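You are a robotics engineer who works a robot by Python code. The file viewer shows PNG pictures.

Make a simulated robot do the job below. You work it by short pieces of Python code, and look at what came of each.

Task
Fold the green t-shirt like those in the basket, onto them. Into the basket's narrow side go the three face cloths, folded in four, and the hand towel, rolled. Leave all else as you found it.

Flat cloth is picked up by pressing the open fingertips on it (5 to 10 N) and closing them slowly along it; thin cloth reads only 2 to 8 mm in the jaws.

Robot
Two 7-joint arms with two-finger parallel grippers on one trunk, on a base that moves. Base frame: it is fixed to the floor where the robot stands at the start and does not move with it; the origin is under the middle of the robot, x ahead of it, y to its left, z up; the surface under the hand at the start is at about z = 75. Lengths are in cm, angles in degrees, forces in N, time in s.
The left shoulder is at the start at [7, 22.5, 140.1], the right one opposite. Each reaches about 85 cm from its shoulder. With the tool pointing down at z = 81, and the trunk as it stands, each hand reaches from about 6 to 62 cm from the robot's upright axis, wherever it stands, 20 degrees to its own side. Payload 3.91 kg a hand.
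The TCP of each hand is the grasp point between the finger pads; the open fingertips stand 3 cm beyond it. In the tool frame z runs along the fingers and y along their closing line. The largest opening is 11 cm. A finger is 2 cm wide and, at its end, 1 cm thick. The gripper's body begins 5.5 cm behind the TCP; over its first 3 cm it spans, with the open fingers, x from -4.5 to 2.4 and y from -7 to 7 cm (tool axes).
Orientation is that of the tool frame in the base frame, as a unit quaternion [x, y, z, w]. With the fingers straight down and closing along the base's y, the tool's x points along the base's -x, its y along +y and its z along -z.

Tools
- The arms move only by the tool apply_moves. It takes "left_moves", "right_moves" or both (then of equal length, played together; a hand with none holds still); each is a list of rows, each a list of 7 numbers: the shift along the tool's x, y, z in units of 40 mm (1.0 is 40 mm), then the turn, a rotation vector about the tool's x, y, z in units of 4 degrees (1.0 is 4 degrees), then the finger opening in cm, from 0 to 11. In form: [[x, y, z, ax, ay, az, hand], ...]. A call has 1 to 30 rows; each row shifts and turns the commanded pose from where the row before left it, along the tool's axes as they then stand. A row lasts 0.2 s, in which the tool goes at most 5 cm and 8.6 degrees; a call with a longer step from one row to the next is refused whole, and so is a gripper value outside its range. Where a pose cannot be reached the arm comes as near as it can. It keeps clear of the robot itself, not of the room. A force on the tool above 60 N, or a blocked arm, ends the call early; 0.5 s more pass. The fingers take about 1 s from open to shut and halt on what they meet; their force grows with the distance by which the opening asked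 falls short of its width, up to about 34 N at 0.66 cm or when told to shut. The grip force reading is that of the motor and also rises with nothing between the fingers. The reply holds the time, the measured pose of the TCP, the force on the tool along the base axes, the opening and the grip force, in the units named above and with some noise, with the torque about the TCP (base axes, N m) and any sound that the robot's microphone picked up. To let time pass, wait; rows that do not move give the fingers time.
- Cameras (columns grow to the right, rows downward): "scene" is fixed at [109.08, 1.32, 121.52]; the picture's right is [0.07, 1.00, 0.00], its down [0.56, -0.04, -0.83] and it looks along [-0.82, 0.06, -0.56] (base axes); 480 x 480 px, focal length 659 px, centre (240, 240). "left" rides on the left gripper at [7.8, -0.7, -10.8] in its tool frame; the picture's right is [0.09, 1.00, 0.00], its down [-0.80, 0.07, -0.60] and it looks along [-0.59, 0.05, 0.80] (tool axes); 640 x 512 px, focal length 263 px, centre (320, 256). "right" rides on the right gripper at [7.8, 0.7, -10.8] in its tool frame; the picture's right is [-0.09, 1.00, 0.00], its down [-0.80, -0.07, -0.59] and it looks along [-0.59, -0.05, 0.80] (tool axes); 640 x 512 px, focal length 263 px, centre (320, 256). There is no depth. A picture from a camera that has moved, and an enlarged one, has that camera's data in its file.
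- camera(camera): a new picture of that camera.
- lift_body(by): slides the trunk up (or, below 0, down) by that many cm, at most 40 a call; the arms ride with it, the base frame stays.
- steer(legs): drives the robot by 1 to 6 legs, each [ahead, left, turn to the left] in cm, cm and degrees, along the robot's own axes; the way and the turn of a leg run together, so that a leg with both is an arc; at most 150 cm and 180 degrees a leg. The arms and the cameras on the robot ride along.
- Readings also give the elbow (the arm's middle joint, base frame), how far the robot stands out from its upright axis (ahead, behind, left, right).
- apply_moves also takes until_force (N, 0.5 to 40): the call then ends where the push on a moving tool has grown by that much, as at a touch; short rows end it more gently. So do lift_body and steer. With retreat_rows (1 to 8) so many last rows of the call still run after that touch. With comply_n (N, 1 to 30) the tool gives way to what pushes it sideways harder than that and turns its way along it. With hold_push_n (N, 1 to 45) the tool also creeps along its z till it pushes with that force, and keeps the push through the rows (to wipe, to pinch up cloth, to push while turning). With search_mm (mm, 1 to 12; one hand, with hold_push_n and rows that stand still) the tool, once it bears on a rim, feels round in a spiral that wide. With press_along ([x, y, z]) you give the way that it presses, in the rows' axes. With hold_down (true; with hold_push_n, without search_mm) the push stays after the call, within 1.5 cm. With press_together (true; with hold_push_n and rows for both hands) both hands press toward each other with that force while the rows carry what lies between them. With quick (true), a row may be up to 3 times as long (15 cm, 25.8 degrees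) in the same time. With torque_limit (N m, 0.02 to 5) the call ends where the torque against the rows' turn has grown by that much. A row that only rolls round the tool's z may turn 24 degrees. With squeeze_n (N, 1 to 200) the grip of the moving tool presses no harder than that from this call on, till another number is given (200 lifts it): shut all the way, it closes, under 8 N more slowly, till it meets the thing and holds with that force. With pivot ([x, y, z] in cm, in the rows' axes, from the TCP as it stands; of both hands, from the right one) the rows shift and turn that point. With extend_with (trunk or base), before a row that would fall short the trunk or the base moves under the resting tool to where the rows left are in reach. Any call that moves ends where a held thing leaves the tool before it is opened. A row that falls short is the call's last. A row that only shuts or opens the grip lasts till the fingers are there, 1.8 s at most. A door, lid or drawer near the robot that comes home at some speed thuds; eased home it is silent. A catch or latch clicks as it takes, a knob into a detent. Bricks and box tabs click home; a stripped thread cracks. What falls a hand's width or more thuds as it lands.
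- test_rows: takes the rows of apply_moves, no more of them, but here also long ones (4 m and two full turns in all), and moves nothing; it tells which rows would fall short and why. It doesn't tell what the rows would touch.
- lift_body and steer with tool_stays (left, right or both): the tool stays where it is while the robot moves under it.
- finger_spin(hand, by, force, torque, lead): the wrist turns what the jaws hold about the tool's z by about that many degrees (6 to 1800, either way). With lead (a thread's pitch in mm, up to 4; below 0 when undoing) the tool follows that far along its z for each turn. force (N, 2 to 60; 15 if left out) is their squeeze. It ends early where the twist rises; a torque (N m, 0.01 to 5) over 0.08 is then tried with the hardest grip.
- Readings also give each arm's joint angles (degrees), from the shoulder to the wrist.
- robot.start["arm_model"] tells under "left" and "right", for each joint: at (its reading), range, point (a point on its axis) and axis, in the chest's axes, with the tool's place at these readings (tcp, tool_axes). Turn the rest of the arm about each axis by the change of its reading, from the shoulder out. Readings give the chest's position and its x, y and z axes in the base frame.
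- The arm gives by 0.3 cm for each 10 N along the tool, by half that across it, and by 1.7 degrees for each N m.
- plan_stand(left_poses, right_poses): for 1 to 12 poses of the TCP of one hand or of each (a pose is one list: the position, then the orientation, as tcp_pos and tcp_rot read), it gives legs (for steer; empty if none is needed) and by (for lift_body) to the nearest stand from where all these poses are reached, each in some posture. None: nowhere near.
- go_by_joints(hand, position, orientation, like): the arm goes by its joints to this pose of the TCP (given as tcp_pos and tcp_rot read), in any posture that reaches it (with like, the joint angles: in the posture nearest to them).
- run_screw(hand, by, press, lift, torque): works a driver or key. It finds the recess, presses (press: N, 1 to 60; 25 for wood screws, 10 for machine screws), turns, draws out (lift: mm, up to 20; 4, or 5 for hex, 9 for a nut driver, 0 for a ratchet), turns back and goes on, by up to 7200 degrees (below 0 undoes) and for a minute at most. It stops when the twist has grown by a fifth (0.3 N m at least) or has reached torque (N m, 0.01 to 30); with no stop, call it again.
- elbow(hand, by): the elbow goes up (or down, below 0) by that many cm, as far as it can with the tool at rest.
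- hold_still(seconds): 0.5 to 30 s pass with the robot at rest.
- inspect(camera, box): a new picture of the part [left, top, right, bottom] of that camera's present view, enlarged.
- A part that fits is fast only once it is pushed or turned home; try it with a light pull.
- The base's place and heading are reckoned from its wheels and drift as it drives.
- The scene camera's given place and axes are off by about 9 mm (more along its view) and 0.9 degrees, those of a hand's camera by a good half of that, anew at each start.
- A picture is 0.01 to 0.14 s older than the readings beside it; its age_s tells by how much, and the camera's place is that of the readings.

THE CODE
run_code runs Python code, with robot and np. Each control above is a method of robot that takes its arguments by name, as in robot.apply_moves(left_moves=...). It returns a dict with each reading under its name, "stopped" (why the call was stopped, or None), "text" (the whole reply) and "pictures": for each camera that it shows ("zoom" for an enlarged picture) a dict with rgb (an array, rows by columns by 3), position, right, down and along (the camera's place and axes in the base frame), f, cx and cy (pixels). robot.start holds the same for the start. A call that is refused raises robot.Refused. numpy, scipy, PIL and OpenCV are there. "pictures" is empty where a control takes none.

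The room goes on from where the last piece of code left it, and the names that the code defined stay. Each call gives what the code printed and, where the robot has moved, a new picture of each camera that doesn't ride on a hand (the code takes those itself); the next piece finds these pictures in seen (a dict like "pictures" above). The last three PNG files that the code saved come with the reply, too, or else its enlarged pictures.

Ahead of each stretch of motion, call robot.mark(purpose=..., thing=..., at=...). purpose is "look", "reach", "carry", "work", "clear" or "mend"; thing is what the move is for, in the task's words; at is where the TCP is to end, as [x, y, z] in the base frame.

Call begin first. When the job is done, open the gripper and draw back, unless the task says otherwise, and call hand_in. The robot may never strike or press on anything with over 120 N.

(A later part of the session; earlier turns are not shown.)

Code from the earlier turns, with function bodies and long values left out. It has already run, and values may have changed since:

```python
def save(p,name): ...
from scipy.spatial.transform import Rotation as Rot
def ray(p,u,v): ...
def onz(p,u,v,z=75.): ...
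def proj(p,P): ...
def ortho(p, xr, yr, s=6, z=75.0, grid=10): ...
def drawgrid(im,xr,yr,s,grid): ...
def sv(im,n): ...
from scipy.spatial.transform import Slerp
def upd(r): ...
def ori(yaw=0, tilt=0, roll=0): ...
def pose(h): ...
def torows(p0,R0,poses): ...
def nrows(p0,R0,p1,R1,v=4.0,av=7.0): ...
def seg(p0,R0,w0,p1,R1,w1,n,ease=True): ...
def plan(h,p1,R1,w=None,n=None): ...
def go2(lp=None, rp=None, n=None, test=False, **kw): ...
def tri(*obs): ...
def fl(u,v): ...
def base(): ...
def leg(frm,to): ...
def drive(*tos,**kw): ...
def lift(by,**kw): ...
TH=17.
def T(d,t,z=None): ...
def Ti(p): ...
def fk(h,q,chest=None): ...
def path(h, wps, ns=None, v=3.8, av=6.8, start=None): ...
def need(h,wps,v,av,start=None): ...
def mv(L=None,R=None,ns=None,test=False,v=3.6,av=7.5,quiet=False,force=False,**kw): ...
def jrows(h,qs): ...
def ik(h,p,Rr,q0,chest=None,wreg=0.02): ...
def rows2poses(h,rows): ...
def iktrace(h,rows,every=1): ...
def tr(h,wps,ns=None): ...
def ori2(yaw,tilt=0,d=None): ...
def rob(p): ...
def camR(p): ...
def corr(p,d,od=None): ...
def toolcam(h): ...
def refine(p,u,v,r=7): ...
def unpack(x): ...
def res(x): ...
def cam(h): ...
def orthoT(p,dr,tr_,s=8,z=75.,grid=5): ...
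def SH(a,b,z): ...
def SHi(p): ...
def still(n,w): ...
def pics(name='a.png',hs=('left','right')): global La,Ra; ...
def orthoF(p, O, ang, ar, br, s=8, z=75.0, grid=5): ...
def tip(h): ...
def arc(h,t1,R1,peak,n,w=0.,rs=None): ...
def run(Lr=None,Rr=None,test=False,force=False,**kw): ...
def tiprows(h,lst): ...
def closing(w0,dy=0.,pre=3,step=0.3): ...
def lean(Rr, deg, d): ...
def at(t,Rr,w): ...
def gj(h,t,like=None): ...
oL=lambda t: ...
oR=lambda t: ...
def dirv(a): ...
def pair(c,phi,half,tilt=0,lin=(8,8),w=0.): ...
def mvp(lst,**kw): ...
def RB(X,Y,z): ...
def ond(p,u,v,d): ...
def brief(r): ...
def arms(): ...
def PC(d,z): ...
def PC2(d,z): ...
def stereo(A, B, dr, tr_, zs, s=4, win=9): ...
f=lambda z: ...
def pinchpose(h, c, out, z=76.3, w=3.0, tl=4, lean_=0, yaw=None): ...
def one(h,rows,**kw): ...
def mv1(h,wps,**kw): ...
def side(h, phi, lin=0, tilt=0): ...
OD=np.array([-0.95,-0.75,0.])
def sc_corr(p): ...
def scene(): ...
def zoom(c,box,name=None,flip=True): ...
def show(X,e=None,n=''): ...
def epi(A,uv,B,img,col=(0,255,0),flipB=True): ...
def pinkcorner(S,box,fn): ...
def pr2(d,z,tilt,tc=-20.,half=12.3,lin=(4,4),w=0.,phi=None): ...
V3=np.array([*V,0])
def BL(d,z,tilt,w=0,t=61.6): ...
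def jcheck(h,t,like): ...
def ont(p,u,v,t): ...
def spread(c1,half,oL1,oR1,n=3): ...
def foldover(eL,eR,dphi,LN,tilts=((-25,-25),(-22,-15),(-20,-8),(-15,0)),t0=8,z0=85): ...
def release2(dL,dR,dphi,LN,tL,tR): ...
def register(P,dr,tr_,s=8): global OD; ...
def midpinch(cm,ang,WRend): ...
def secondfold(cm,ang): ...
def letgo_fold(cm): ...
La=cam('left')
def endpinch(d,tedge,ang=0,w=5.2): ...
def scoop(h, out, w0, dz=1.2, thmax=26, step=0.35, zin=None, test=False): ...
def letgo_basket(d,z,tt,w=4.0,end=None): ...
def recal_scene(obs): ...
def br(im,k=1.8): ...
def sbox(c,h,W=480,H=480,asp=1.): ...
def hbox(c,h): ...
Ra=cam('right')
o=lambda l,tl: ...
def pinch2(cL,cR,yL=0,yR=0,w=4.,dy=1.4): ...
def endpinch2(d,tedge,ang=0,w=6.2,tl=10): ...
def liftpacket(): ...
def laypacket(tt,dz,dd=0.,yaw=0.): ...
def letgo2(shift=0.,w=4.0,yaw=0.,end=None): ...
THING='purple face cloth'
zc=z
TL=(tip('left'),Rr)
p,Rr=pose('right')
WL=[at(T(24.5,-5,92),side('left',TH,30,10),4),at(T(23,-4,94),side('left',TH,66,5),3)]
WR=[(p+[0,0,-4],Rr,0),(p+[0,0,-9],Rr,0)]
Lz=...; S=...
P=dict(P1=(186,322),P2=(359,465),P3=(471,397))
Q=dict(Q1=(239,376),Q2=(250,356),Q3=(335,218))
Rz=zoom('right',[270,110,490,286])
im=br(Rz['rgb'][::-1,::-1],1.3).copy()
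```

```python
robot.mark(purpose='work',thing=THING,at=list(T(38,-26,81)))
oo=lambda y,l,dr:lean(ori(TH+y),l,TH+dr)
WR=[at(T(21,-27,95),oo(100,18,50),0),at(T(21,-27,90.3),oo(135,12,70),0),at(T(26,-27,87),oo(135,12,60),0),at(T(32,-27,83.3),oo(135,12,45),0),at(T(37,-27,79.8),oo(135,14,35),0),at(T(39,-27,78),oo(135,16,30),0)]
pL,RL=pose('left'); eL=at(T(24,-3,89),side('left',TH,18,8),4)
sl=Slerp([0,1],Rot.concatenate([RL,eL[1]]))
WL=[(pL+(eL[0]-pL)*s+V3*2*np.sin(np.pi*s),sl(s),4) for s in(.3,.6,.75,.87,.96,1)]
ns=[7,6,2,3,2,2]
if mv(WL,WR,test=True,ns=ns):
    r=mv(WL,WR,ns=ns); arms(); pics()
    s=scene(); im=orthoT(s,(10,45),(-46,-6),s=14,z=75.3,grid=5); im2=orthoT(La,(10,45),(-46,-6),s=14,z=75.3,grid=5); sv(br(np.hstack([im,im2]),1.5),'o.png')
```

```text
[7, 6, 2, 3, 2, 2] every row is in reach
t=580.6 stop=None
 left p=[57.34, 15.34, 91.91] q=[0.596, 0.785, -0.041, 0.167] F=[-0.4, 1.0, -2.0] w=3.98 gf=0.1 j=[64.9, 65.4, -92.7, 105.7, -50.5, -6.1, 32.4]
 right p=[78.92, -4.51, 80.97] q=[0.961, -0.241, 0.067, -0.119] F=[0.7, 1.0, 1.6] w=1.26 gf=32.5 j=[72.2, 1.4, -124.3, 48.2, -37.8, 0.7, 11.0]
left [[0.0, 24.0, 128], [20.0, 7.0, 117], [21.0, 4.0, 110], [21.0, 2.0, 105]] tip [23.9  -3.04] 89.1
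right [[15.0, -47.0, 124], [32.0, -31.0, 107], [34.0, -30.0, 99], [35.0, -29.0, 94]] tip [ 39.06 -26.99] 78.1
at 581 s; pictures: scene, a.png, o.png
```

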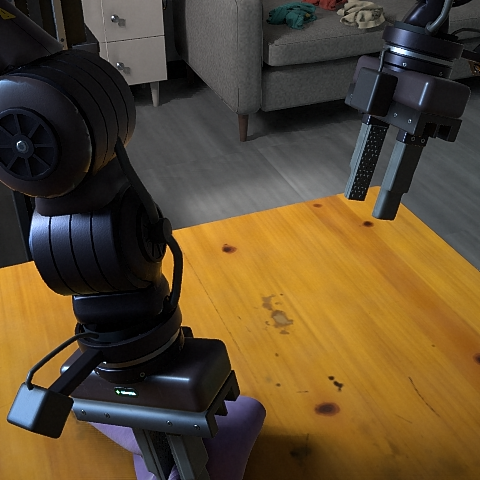

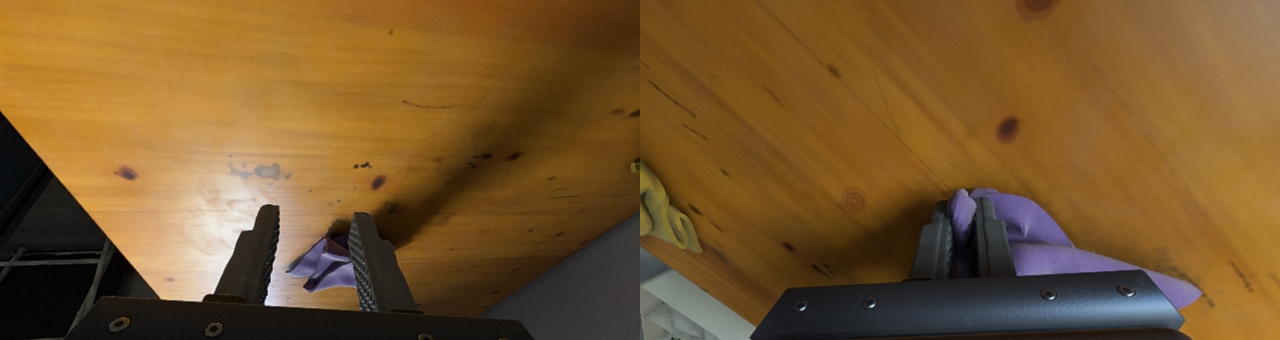

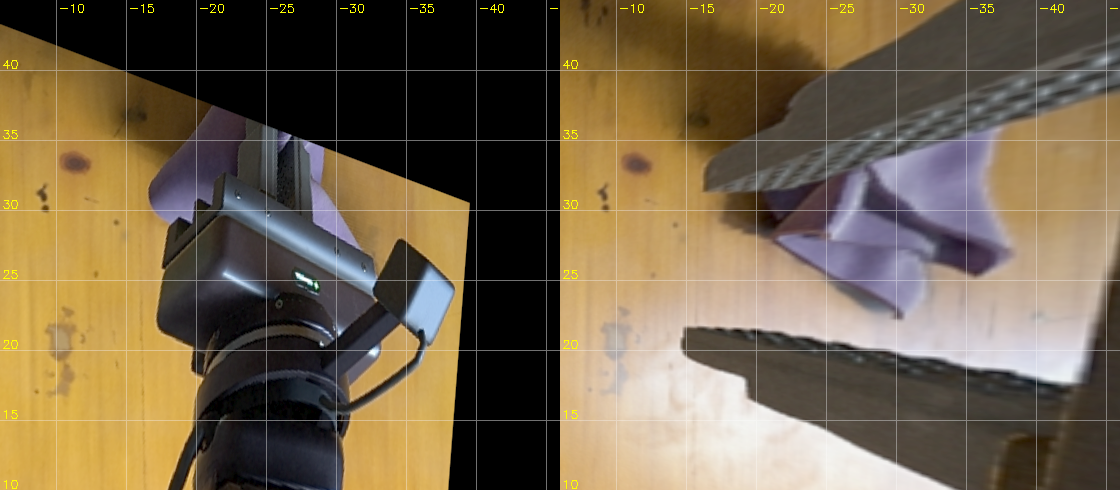

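```python
robot.mark(purpose='reach',thing=THING,at=list(T(25,-35,87)))
p,Rr=pose('right'); tp=tip('right')
WR=[at(tp+[0,0,.3],Rr,4.5),at(tp-Rr.apply([0,0,6]),Rr,5),at(T(32,-32,87),side('right',TH+22,6,10),4.5),at(T(24,-36,85),side('right',TH,10,5),4.5)]
pL,RL=pose('left'); eL=at(T(24,-14,85),side('left',TH,10,5),4.5)
sl=Slerp([0,1],Rot.concatenate([RL,eL[1]]))
WL=[(pL+(eL[0]-pL)*s,sl(s),4.5) for s in(.03,.15,.55,1)]
r=mv(WL,WR,ns=[3,2,4,4]); arms(); pics()
s=scene(); c=proj(s,T(28,-27,76))[0]; S=zoom('scene',sbox(c,120)); sv(br(S['rgb'],1.7),'z.png')
im=orthoT(La,(16,46),(-42,-12),s=18,z=75.3,grid=2); im2=orthoT(Ra,(16,46),(-42,-12),s=18,z=75.3,grid=2); sv(br(np.hstack([im,im2]),1.5),'o.png')
```

```text
t=584.2 stop=None
 left p=[60.96, 4.54, 87.95] q=[0.593, 0.799, -0.015, 0.098] F=[0.0, 0.8, -0.5] w=4.48 gf=0.1 j=[63.1, 41.0, -93.6, 97.3, -58.5, -20.5, 48.4]
 right p=[67.56, -17.69, 87.8] q=[0.804, -0.586, -0.044, -0.092] F=[1.2, -0.2, 0.3] w=4.42 gf=0.2 j=[76.8, 37.5, -112.6, 98.6, -48.9, -14.0, 55.5]
left [[8.0, 15.0, 123], [23.0, -7.0, 114], [22.0, -10.0, 107], [22.0, -11.0, 101]] tip [ 24.1  -14.01] 85.0
right [[11.0, -65.0, 128], [22.0, -42.0, 114], [22.0, -40.0, 107], [22.0, -39.0, 101]] tip [ 23.92 -36.13] 84.9
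at 584 s; pictures: scene, a.png, z.png, o.png
```

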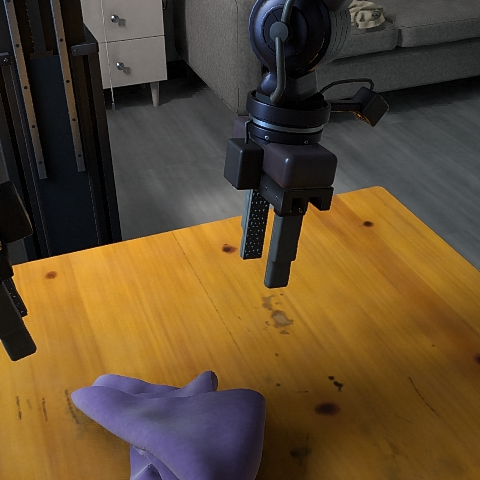

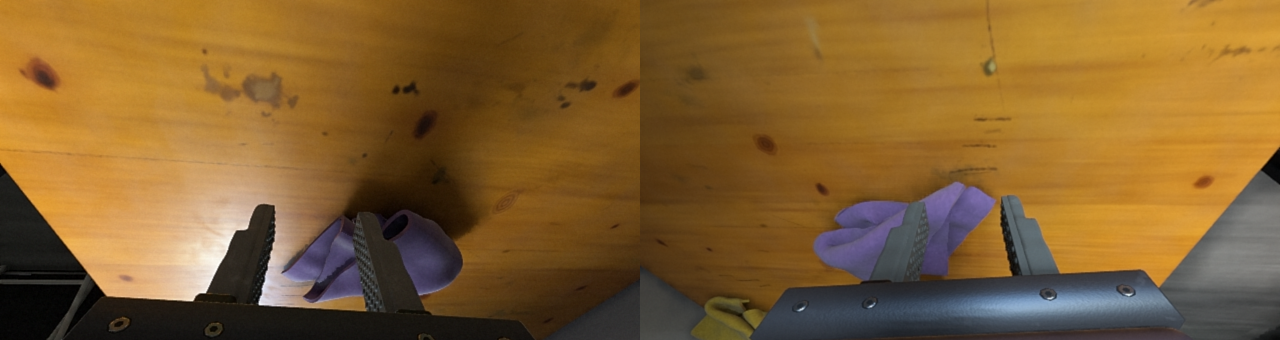

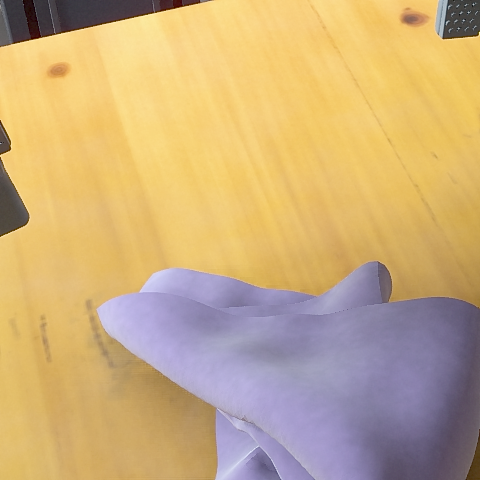

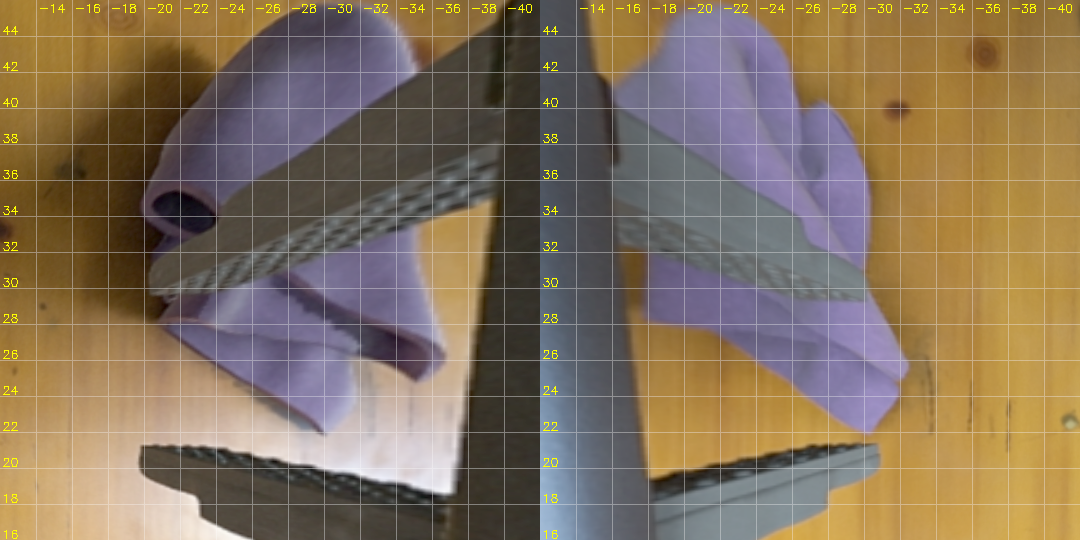

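```python
c=proj(La,T(25,-29,76))[0]; Lz=zoom('left',hbox(c,52)); c=proj(Ra,T(25,-29,76))[0]; Rz=zoom('right',hbox(c,52))
sv(br(Lz['rgb'][::-1,::-1],1.5),'l.png'); sv(br(Rz['rgb'][::-1,::-1],1.2),'r.png')
```

```text
at 584 s; pictures: l.png, r.png
```

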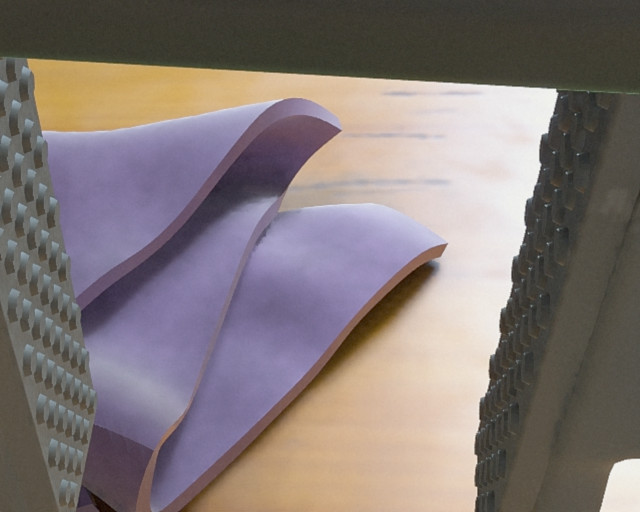

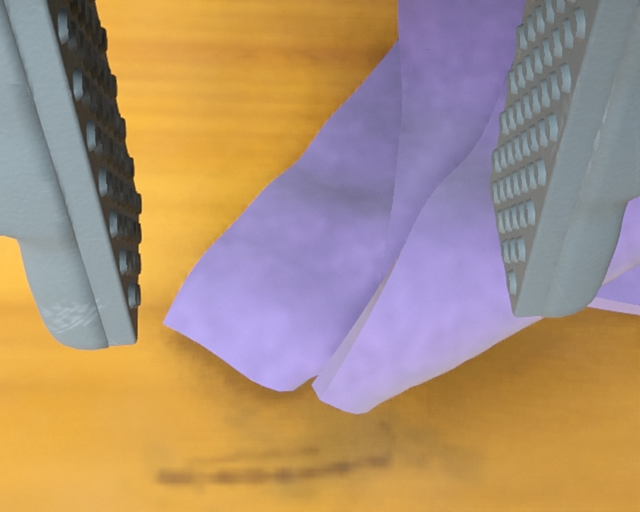

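```python
X,e=tri((Lz,*fl(446,247)),(Rz,*fl(164,324))); show(X,e,'P2'); show(*tri((Lz,*fl(340,128)),(Rz,*fl(313,385))),n='P3')
d2,t2=Ti(X)
robot.mark(purpose='reach',thing=THING,at=list(T(d2+1.2,t2+.3,78)))
w=3.4
mv([at(T(23,-9,88),side('left',TH,22,5),3.5),at(T(22,-6,90),side('left',TH,32,5),3)],[at(T(d2+.9,t2-.3,80.5),side('right',TH+4,4,5),w),at(T(d2+1.15,t2+.4,76.5),side('right',TH+6,2,5),w)],ns=[3,3])
r=one('right',still(8,w),hold_push_n=7); print(tip('right')[2]); z1=zoom('right',[220,110,420,270])
r=one('right',closing(w,-1.2,pre=1),hold_push_n=8,squeeze_n=30); z2=zoom('right',[220,110,420,270]); sv(np.hstack([z1['rgb'],z2['rgb']]),'a.png'); arms()
```

```text
P2 d,t,z= [ 21.9 -30.2  75.1] [0.4, 0.5]
P3 d,t,z= [ 24.7 -32.8  77. ] [0.5, 0.8]
t=586.5 stop=None
 left p=[56.42, 12.79, 92.54] q=[0.581, 0.765, -0.13, 0.244] F=[-0.3, 2.1, -1.1] w=3.18 gf=0.1 j=[58.9, 68.2, -88.4, 104.9, -45.2, 7.2, 29.5]
 right p=[64.73, -11.27, 79.52] q=[0.832, -0.553, 0.008, -0.044] F=[0.8, -1.9, 0.6] w=3.37 gf=0.1 j=[68.4, 14.9, -116.3, 78.1, -50.2, -17.3, 56.5]
t=588.6 stop=None
 left p=[56.42, 12.78, 92.54] q=[0.581, 0.765, -0.13, 0.244] F=[-0.4, 2.0, -1.3] w=3.18 gf=0.0 j=[58.9, 68.2, -88.4, 104.9, -45.2, 7.2, 29.5]
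 right p=[64.78, -11.19, 78.64] q=[0.832, -0.553, 0.008, -0.044] F=[0.5, -2.1, 2.5] w=3.37 gf=0.1 j=[67.3, 14.1, -116.6, 76.2, -49.2, -17.1, 55.6]
75.65199960401307
t=591.7 stop=None
 left p=[56.39, 12.77, 92.56] q=[0.581, 0.765, -0.13, 0.244] F=[-0.1, 1.7, -1.1] w=3.18 gf=0.0 j=[58.9, 68.1, -88.4, 104.8, -45.3, 7.3, 29.5]
 right p=[65.84, -10.69, 78.45] q=[0.832, -0.553, 0.007, -0.044] F=[-1.0, -0.2, 7.3] w=0.28 gf=29.5 j=[67.1, 12.8, -116.2, 72.8, -49.2, -15.4, 54.1]
left [[-2.0, 24.0, 127], [19.0, 9.0, 115], [20.0, 6.0, 109], [21.0, 3.0, 104]] tip [22.07 -5.86] 90.0
right [[14.0, -53.0, 122], [23.0, -32.0, 105], [22.0, -30.0, 98], [23.0, -30.0, 92]] tip [ 24.27 -29.34] 75.5
at 592 s; pictures: scene, a.png
```

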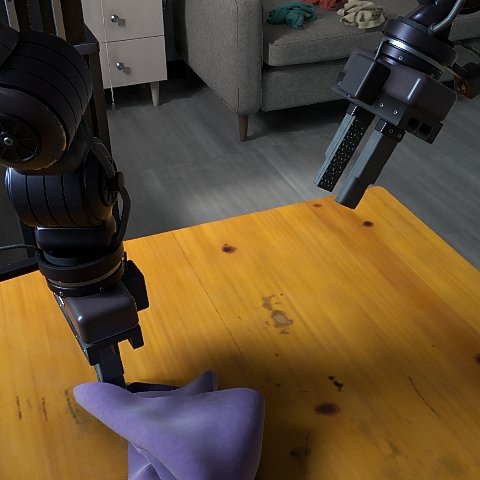

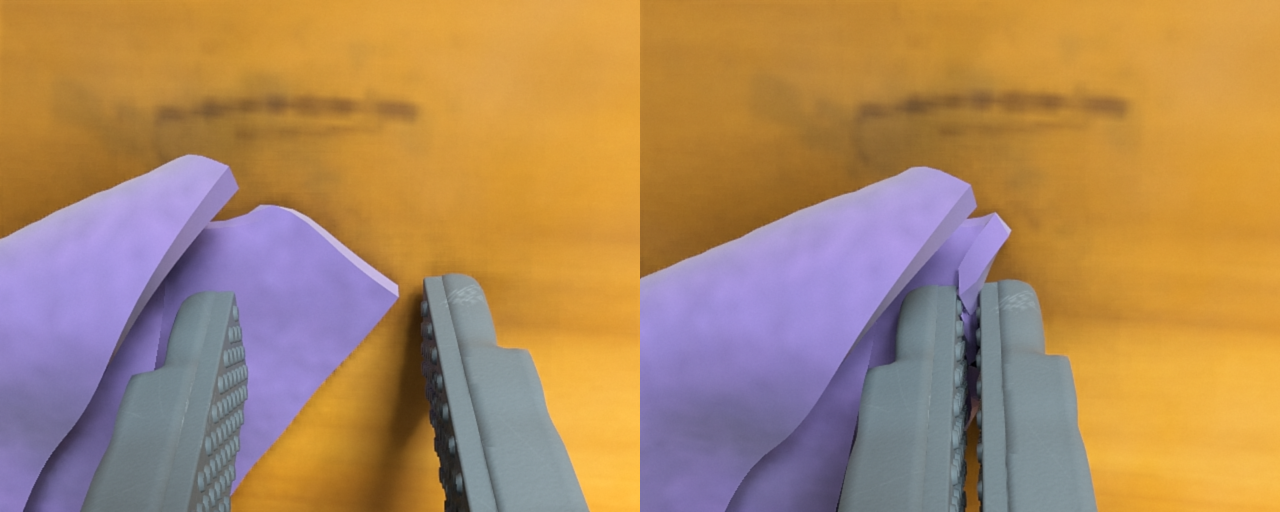

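```python
robot.mark(purpose='work',thing=THING,at=list(T(21,-26,116)))
WR=[at(T(26,-29,84),side('right',TH+4,4,7),0),at(T(27,-27,99),side('right',TH,10,16),0),at(T(22,-26,113),side('right',TH,15,28),0)]
WL=[at(T(21.5,-5,90.5),side('left',TH,38,5),3),at(T(21,-4,91.5),side('left',TH,48,5),3),at(T(21,-3,92),side('left',TH,58,5),2.8)]
if mv(WL,WR,test=True,ns=[3,5,6]):
    mv(WL,WR,ns=[3,5,6]); arms(); robot.hold_still(seconds=2.5)
    S=zoom('scene',[0,0,400,400]); sv(br(S['rgb'],1.8),'z.png')
    Lz=zoom('left',[170,110,470,350]); sv(br(Lz['rgb'][::-1,::-1]),'l.png')
    Rz=zoom('right',[240,40,490,240]); sv(br(Rz['rgb'][::-1,::-1],1.3),'r.png')
```

```text
[3, 5, 6] every row is in reach
t=595.7 stop=None
 left p=[54.28, 16.06, 93.52] q=[0.538, 0.689, -0.258, 0.412] F=[-0.6, 1.1, 0.5] w=2.88 gf=0.1 j=[50.7, 72.6, -87.9, 92.0, -33.1, 42.6, 18.7]
 right p=[61.69, -9.07, 115.3] q=[0.794, -0.545, 0.044, -0.265] F=[2.3, 0.8, -0.8] w=0.27 gf=28.8 j=[108.7, 30.9, -96.6, 131.4, -71.7, -15.8, 96.3]
left [[-5.0, 25.0, 127], [17.0, 18.0, 110], [20.0, 16.0, 104], [20.0, 11.0, 101]] tip [20.94 -3.06] 91.9
right [[12.0, -61.0, 142], [10.0, -33.0, 139], [12.0, -32.0, 132], [14.0, -30.0, 127]] tip [ 21.9  -25.95] 112.7
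at 600 s; pictures: scene, z.png, l.png, r.png
```

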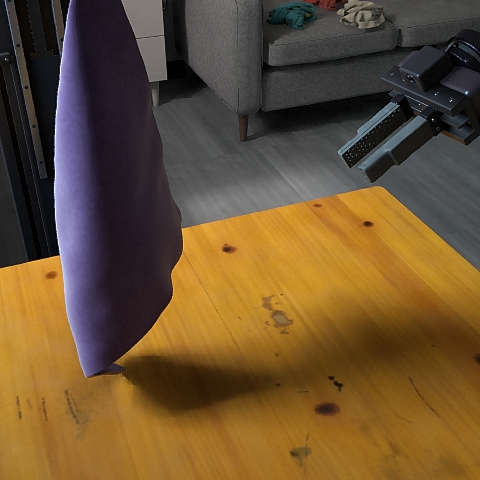

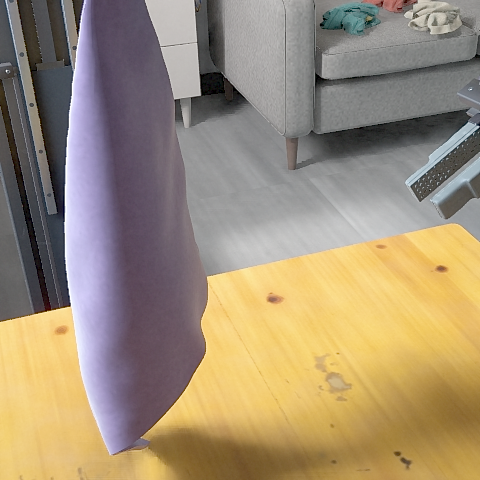

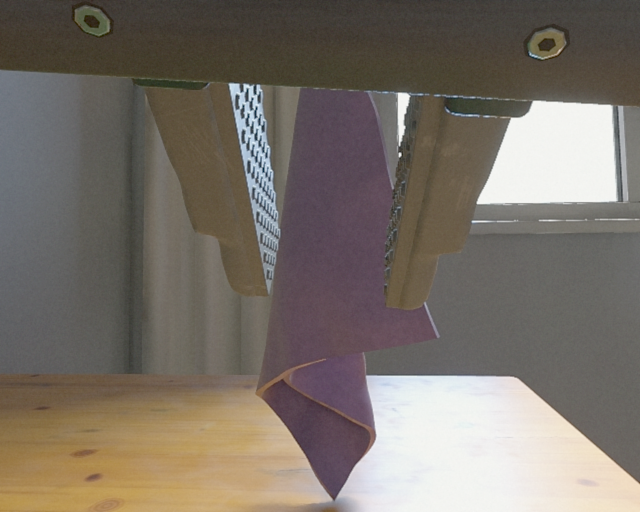

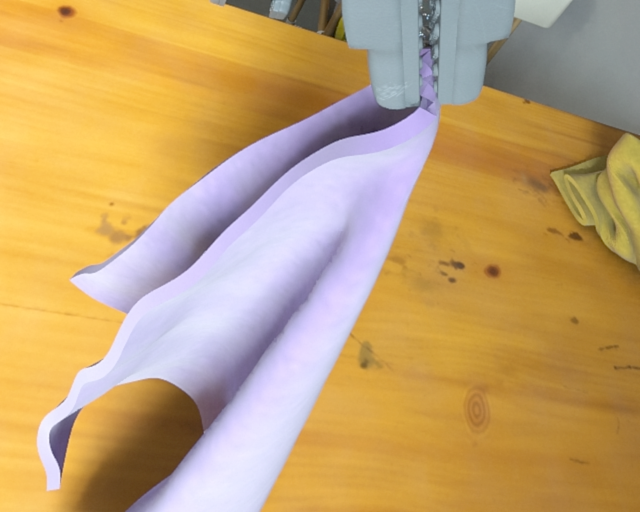

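```python
X,e=tri((Lz,*fl(437,337)),(Rz,*fl(70,280))); show(X,e,'P3')
im=br(Rz['rgb'][::-1,::-1],1.3).copy()
for uv,col in(((400,345),(255,0,0)),((365,352),(0,160,0)),((425,305),(0,0,255))): epi(Lz,fl(*uv),Rz,im,col)
sv(im,'r.png')
for t in(-14,-16,-18,-20): print(ont(Lz,*fl(365,352),t).round(1),np.round(fl(*proj(Rz,T(*ont(Lz,*fl(365,352),t)))[0])))
print(np.linalg.norm(X-tip('right')))
```

```text
P3 d,t,z= [ 15.9 -19.9  87.4] [6.5, 7.8]
[ 19.7 -14.   87.7] [174. 181.]
[ 19.7 -16.   87.3] [163. 217.]
[ 19.6 -18.   86.9] [151. 256.]
[ 19.6 -20.   86.6] [138. 298.]
26.749220921161413
at 600 s; pictures: r.png
```

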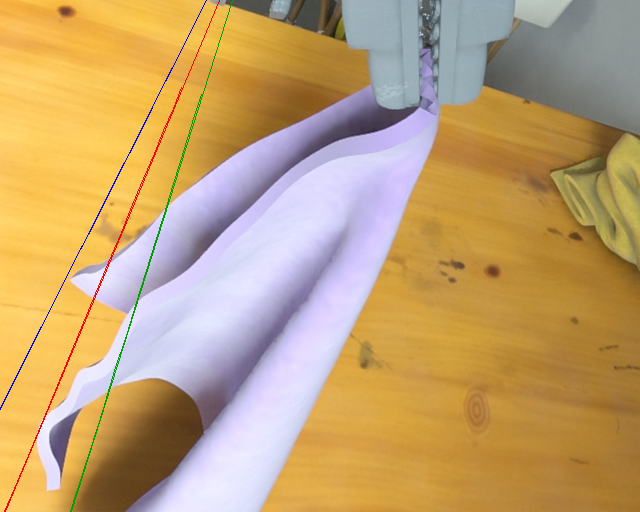

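```python
robot.mark(purpose='reach',thing=THING,at=list(T(22,-16,90)))
p,Rr=pose('right'); tp=tip('right')
R2=Rot.from_euler('z',-50,degrees=True)*Rr
WR=[at(tp+[0,0,.8],R2,0)]
WL=[at(T(18.5,-8.5,92),side('left',TH+26,62,3),2.8)]
if mv(WL,WR,test=True,ns=[10]):
    mv(WL,WR,ns=[10]); arms(); robot.hold_still(seconds=2.5)
    S=zoom('scene',[0,40,360,400]); sv(br(S['rgb'],1.8),'z.png')
    Lz=zoom('left',[170,110,470,350]); sv(br(Lz['rgb'][::-1,::-1]),'l.png')
    Rz=zoom('right',[240,40,490,240]); sv(br(Rz['rgb'][::-1,::-1],1.3),'r.png')
```

```text
[10] every row is in reach
t=603.1 stop=None
 left p=[52.5, 9.54, 93.48] q=[0.353, 0.781, -0.185, 0.481] F=[-0.2, 3.6, -0.8] w=2.88 gf=0.0 j=[31.9, 80.0, -87.2, 113.0, 3.9, 18.6, 40.6]
 right p=[61.21, -7.85, 116.08] q=[-0.487, 0.831, -0.149, 0.223] F=[1.6, 2.6, -0.5] w=0.22 gf=27.9 j=[136.0, -2.5, -113.0, 119.1, -70.6, 8.2, 161.7]
left [[-9.0, 27.0, 128], [5.0, 13.0, 107], [9.0, 9.0, 102], [11.0, 4.0, 100]] tip [18.42 -8.57] 92.1
right [[8.0, -44.0, 155], [6.0, -21.0, 138], [11.0, -22.0, 132], [13.0, -23.0, 128]] tip [ 21.89 -25.94] 113.5
at 606 s; pictures: scene, z.png, l.png, r.png
```

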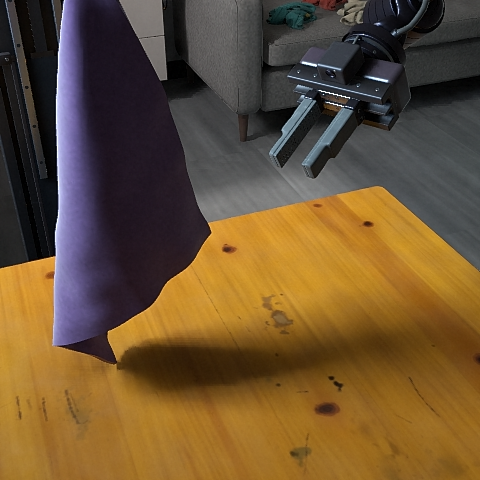

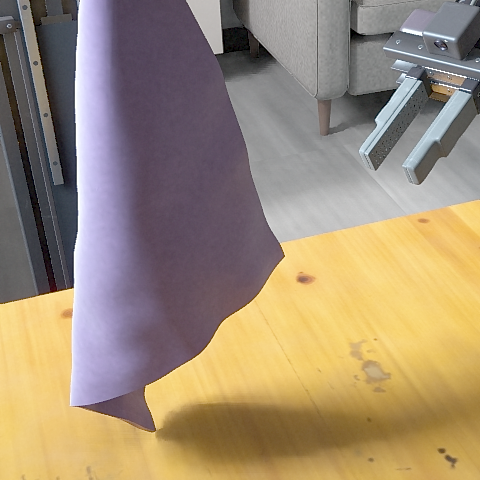

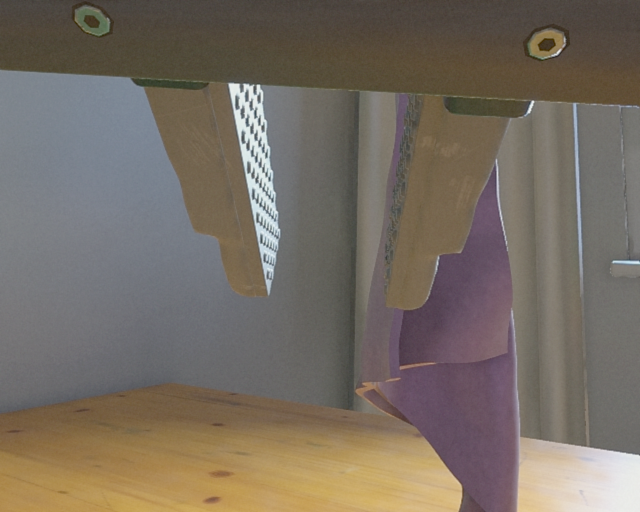

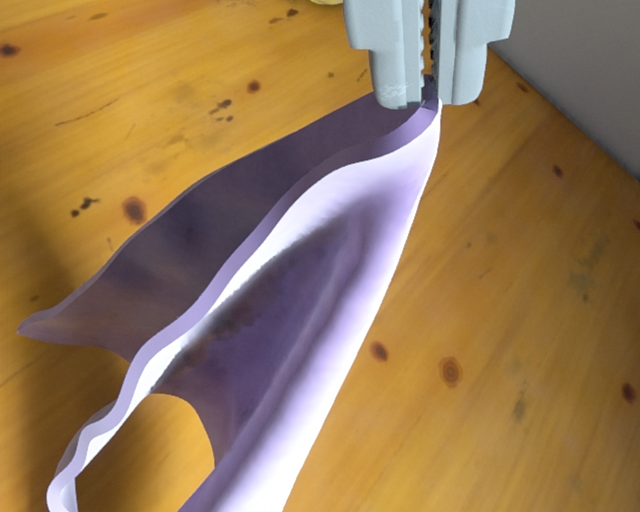

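```python
X,e=tri((Lz,*fl(395,379)),(S,284,257),(Rz,*fl(19,332))); show(X,e,'all'); X1,e=tri((Lz,*fl(395,379)),(Rz,*fl(19,332))); show(X1,e,'hands')
X2,e=tri((Lz,*fl(395,379)),(S,284,257)); show(X2,e,'L+S')
Xe,e=tri((Lz,*fl(397,330)),(S,268,228)); show(Xe,e,'edge above')
oL=side('left',TH+25,62,0); f=oL.apply([0,0,1])
G=(X1+X2)/2+[0,0,1.25]+dirv(TH-65)*.5
print(Ti(G),G[2])
W=[at(G-f*3.0,oL,2.8),at(G+f*2.3,oL,2.8)]
print(mv1('left',W,test=True,ns=[3,4]))
```

```text
all d,t,z= [ 20.3 -17.8  87.8] [3.6, 5.0, 6.4]
hands d,t,z= [ 20.3 -18.1  87.8] [0.0, 0.0]
L+S d,t,z= [ 20.2 -17.5  87.8] [4.0, 2.3]
edge above d,t,z= [ 20.1 -18.3  89.9] [5.4, 3.4]
[ 20.43 -18.22] 89.0257560761799
[3, 4] every row is in reach
True
at 606 s; pictures: scene
```

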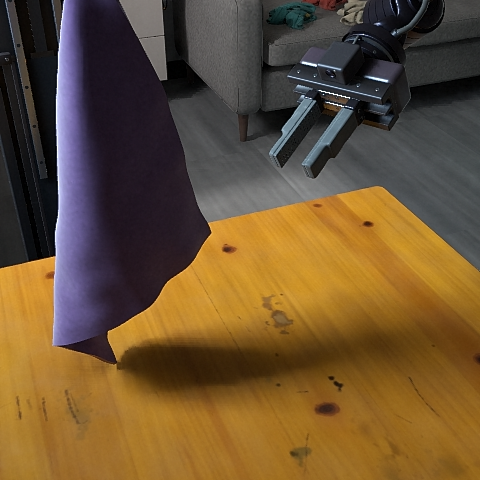

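```python
robot.mark(purpose='reach',thing=THING,at=[float(x) for x in W[-1][0]])
mv1('left',W,ns=[3,4]); z1=zoom('left',[220,110,420,270])
r=one('left',still(1,0.),squeeze_n=30); z2=zoom('left',[220,110,420,270]); z3=zoom('right',[260,140,385,240])
sv(br(np.hstack([z1['rgb'][::-1,::-1],z2['rgb'][::-1,::-1]])),'a.png'); sv(z3['rgb'][::-1,::-1].copy(),'r.png'); arms()
```

```text
t=608.0 stop=None
 left p=[58.75, -0.48, 89.39] q=[0.351, 0.781, -0.211, 0.472] F=[-1.1, 2.8, -0.6] w=2.88 gf=0.1 j=[34.3, 58.5, -88.1, 103.8, 0.8, 8.0, 41.9]
 right p=[61.19, -7.83, 116.09] q=[-0.488, 0.831, -0.148, 0.224] F=[0.6, 2.9, -0.6] w=0.22 gf=27.8 j=[135.9, -2.7, -113.0, 119.1, -70.6, 8.0, 161.8]
t=610.0 stop=None
 left p=[58.71, -0.46, 89.33] q=[0.349, 0.781, -0.212, 0.472] F=[0.2, 1.7, 0.3] w=0.28 gf=34.2 j=[34.3, 58.4, -88.1, 103.6, 0.8, 8.3, 42.1]
 right p=[61.17, -7.83, 116.09] q=[-0.488, 0.831, -0.148, 0.224] F=[0.6, 2.9, -0.6] w=0.22 gf=28.0 j=[135.9, -2.7, -113.0, 119.1, -70.6, 8.0, 161.8]
left [[-3.0, 22.0, 120], [10.0, 3.0, 102], [13.0, -2.0, 98], [15.0, -7.0, 96]] tip [ 21.32 -20.02] 87.9
right [[8.0, -44.0, 155], [6.0, -21.0, 138], [11.0, -22.0, 132], [13.0, -23.0, 128]] tip [ 21.87 -25.9 ] 113.5
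at 611 s; pictures: scene, a.png, r.png
```

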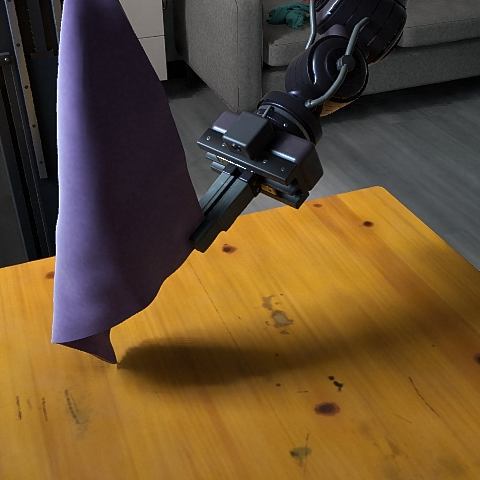

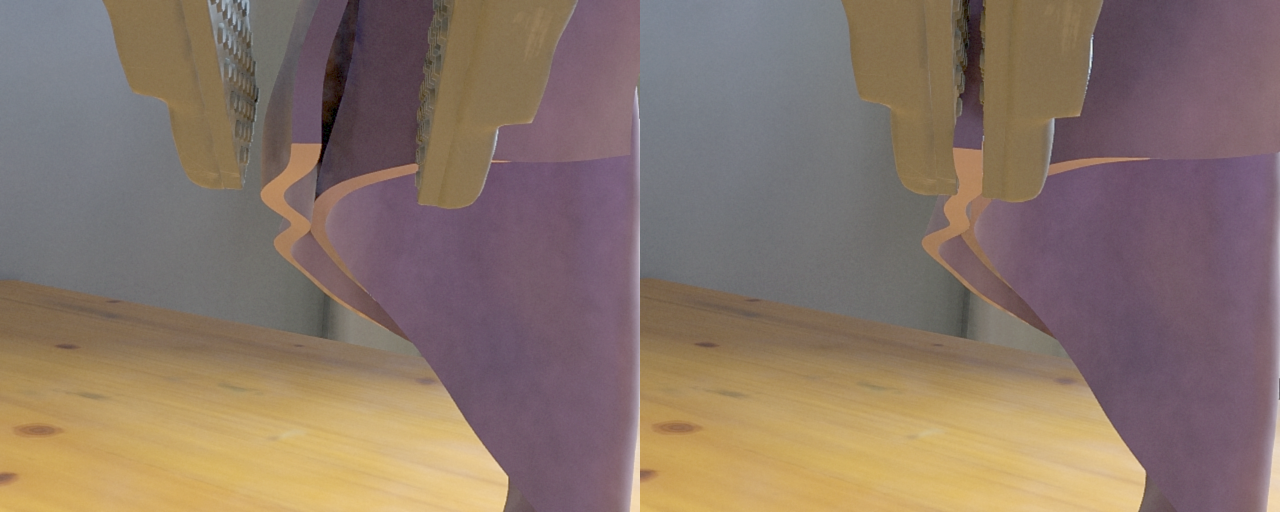

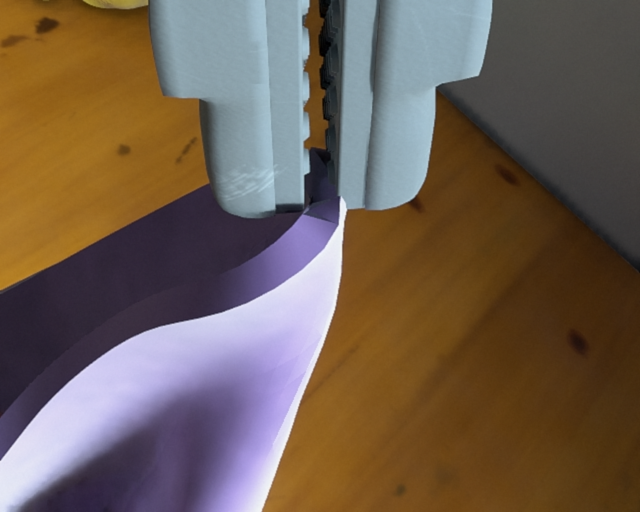

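```python
robot.mark(purpose='work',thing=THING,at=list(T(27,-36,107)))
WL,WR=spread(T(27,-23,104.5),12.5,side('left',TH,8,15),side('right',TH,22,15))
if mv(WL,WR,test=True,ns=[5,5,5]):
    mv(WL,WR,ns=[5,5,5]); arms(); robot.hold_still(seconds=1); s=scene(); pics(); sv(br(s['rgb'],1.8),'z.png')
```

```text
[5, 5, 5] every row is in reach
t=614.7 stop=None
 left p=[62.32, 8.4, 107.39] q=[0.594, 0.792, 0.065, 0.13] F=[-0.9, 0.8, -0.9] w=0.27 gf=33.8 j=[86.9, 51.3, -87.5, 117.8, -77.7, -12.2, 64.2]
 right p=[70.15, -16.93, 107.14] q=[0.796, -0.561, -0.076, -0.216] F=[2.9, 0.0, 0.9] w=0.22 gf=27.7 j=[115.8, 49.4, -126.7, 120.4, -41.4, 1.1, 65.7]
left [[7.0, 19.0, 133], [21.0, -6.0, 133], [21.0, -8.0, 126], [22.0, -8.0, 120]] tip [ 27.02 -10.58] 104.5
right [[6.0, -70.0, 142], [19.0, -47.0, 131], [21.0, -44.0, 124], [23.0, -42.0, 119]] tip [ 27.06 -35.58] 104.5
at 616 s; pictures: scene, a.png, z.png
```

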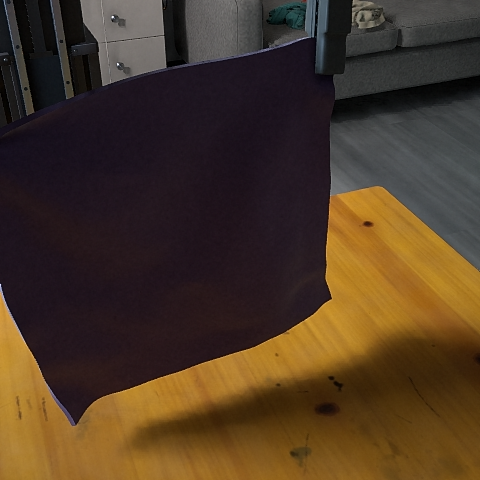

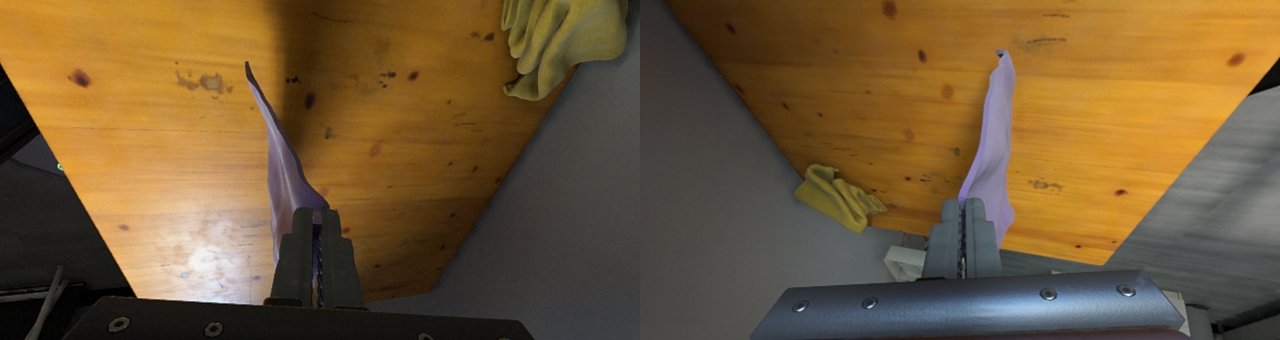

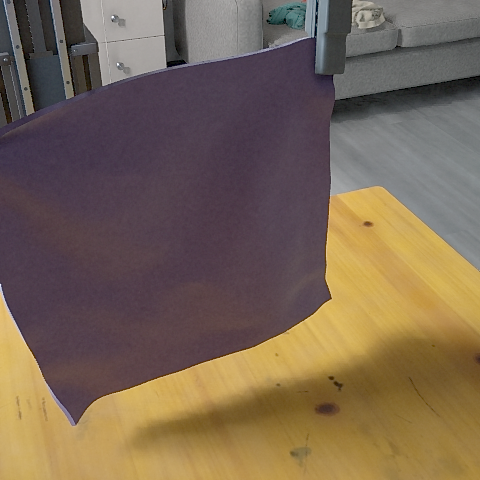

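```python
robot.mark(purpose='work',thing=THING,at=list(T(17.5,-35.6,88)))
def pz(d,z,tl,lin,dzL=-1.,dzR=.6,tc=-23,hf=12.6):
    a,b=pr2(d,z,tl,tc,hf,lin); return (a[0]+[0,0,dzL],a[1],0),(b[0]+[0,0,dzR],b[1],0)
W=[pz(31,103.8,18,(8,22)),pz(34.5,101.7,20,(8,22)),pz(32,99.3,18,(8,22)),pz(25.5,96,14,(7,22)),pz(20,91,10,(6,22)),pz(17,85,8,(6,22))]
ok=mvp(W,test=True,ns=[3,3,2,3,3,3])
if ok:
    r=mvp(W,ns=[3,3,2,3,3,3]); arms(); s=scene(); pics()
    im=orthoT(La,(12,40),(-24,-2),s=20,z=75.3,grid=2); im2=orthoT(Ra,(12,40),(-44,-22),s=20,z=75.3,grid=2); sv(br(np.hstack([im,im2]),1.3),'o.png')
    z1=zoom('left',[260,140,385,240]); z2=zoom('right',[260,140,385,240]); sv(br(np.hstack([z1['rgb'],z2['rgb']]),1.6),'a.png')
```

```text
[3, 3, 2, 3, 3, 3] every row is in reach
t=619.8 stop=None
 left p=[53.07, 5.74, 86.95] q=[0.597, 0.797, 0.026, 0.085] F=[-0.3, -1.5, 0.5] w=0.27 gf=33.9 j=[64.7, 49.7, -104.4, 111.9, -52.2, -30.7, 51.8]
 right p=[60.89, -19.88, 88.36] q=[0.796, -0.57, -0.111, -0.17] F=[0.6, 0.9, -0.2] w=0.22 gf=28.3 j=[78.3, 50.4, -123.0, 114.2, -29.0, -16.4, 48.1]
left [[6.0, 19.0, 125], [16.0, -5.0, 112], [14.0, -8.0, 106], [14.0, -9.0, 100]] tip [ 17.05 -10.35] 84.0
right [[7.0, -70.0, 129], [14.0, -48.0, 112], [14.0, -44.0, 106], [15.0, -42.0, 101]] tip [ 17.01 -35.69] 85.6
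at 620 s; pictures: scene, o.png, a.png
```

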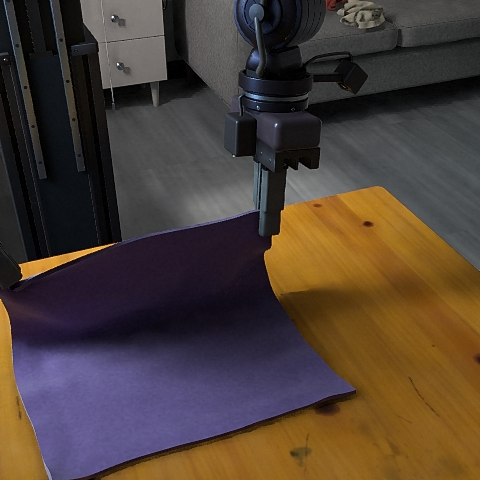

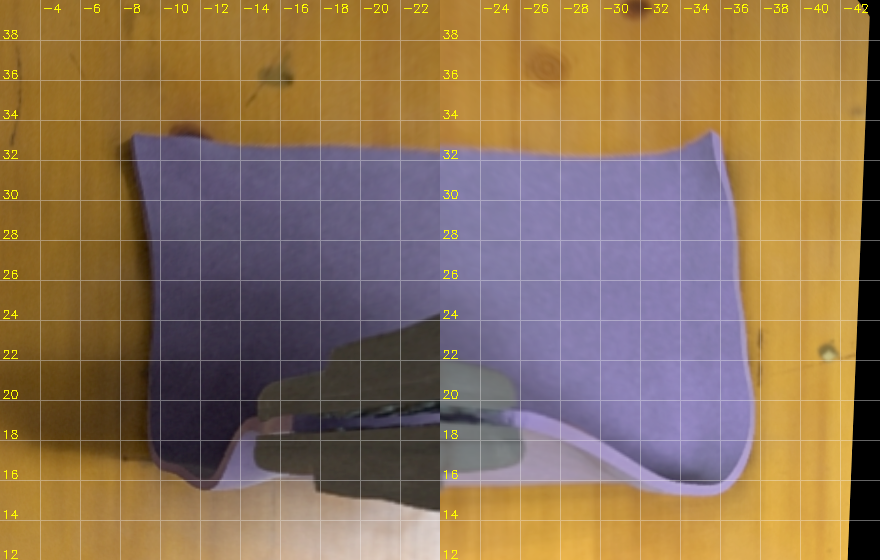

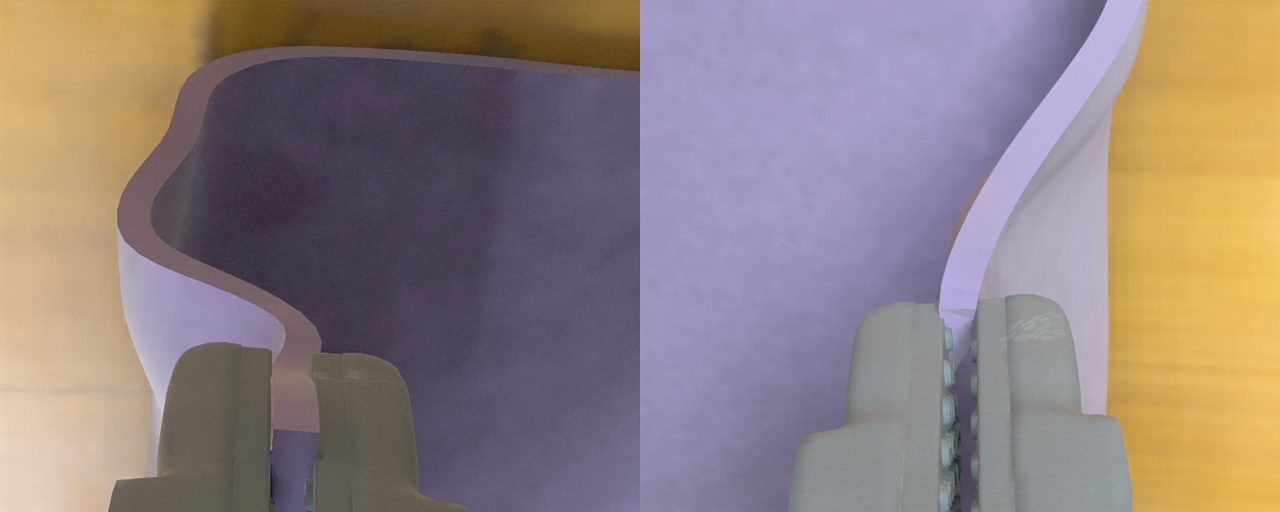

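```python
robot.mark(purpose='work',thing=THING,at=list(T(31.4,-37,79)))
LN=(4,20)
tl=foldover(np.array([30.6,-10.4]),np.array([31.4,-35.8]),0,LN,tilts=((-20,-15),(-15,-8),(-15,0),(-10,0),(-5,0))); print(tl); arms()
s=scene(); pics()
z1=zoom('left',[200,90,440,282]); z2=zoom('right',[200,90,440,282]); sv(br(np.hstack([z1['rgb'],z2['rgb']]),1.4),'a.png')
im=orthoT(La,(14,40),(-24,-2),s=20,z=75.5,grid=2); im2=orthoT(Ra,(14,40),(-44,-22),s=20,z=75.5,grid=2); sv(br(np.hstack([im,im2]),1.3),'o.png')
```

```text
[2, 2, 2, 2, 2] every row is in reach
t=623.0 stop=None
 left p=[67.53, 10.02, 79.23] q=[0.581, 0.794, -0.162, -0.075] F=[-1.1, -2.2, -1.3] w=0.27 gf=34.1 j=[64.8, -5.3, -146.2, 16.9, -55.4, 52.6, 42.5]
 right p=[75.87, -15.34, 79.24] q=[0.771, -0.599, -0.216, 0.005] F=[2.1, -2.7, 4.4] w=0.24 gf=29.0 j=[68.3, 7.7, -127.0, 35.1, -45.2, 40.9, 44.9]
(-20, -15)
left [[13.0, -7.0, 120], [36.0, -13.0, 103], [38.0, -9.0, 97], [36.0, -9.0, 92]] tip [ 30.68 -10.38] 76.4
right [[14.0, -50.0, 122], [35.0, -42.0, 104], [37.0, -43.0, 97], [35.0, -41.0, 92]] tip [ 31.52 -35.83] 76.5
at 623 s; pictures: scene, a.png, o.png
```

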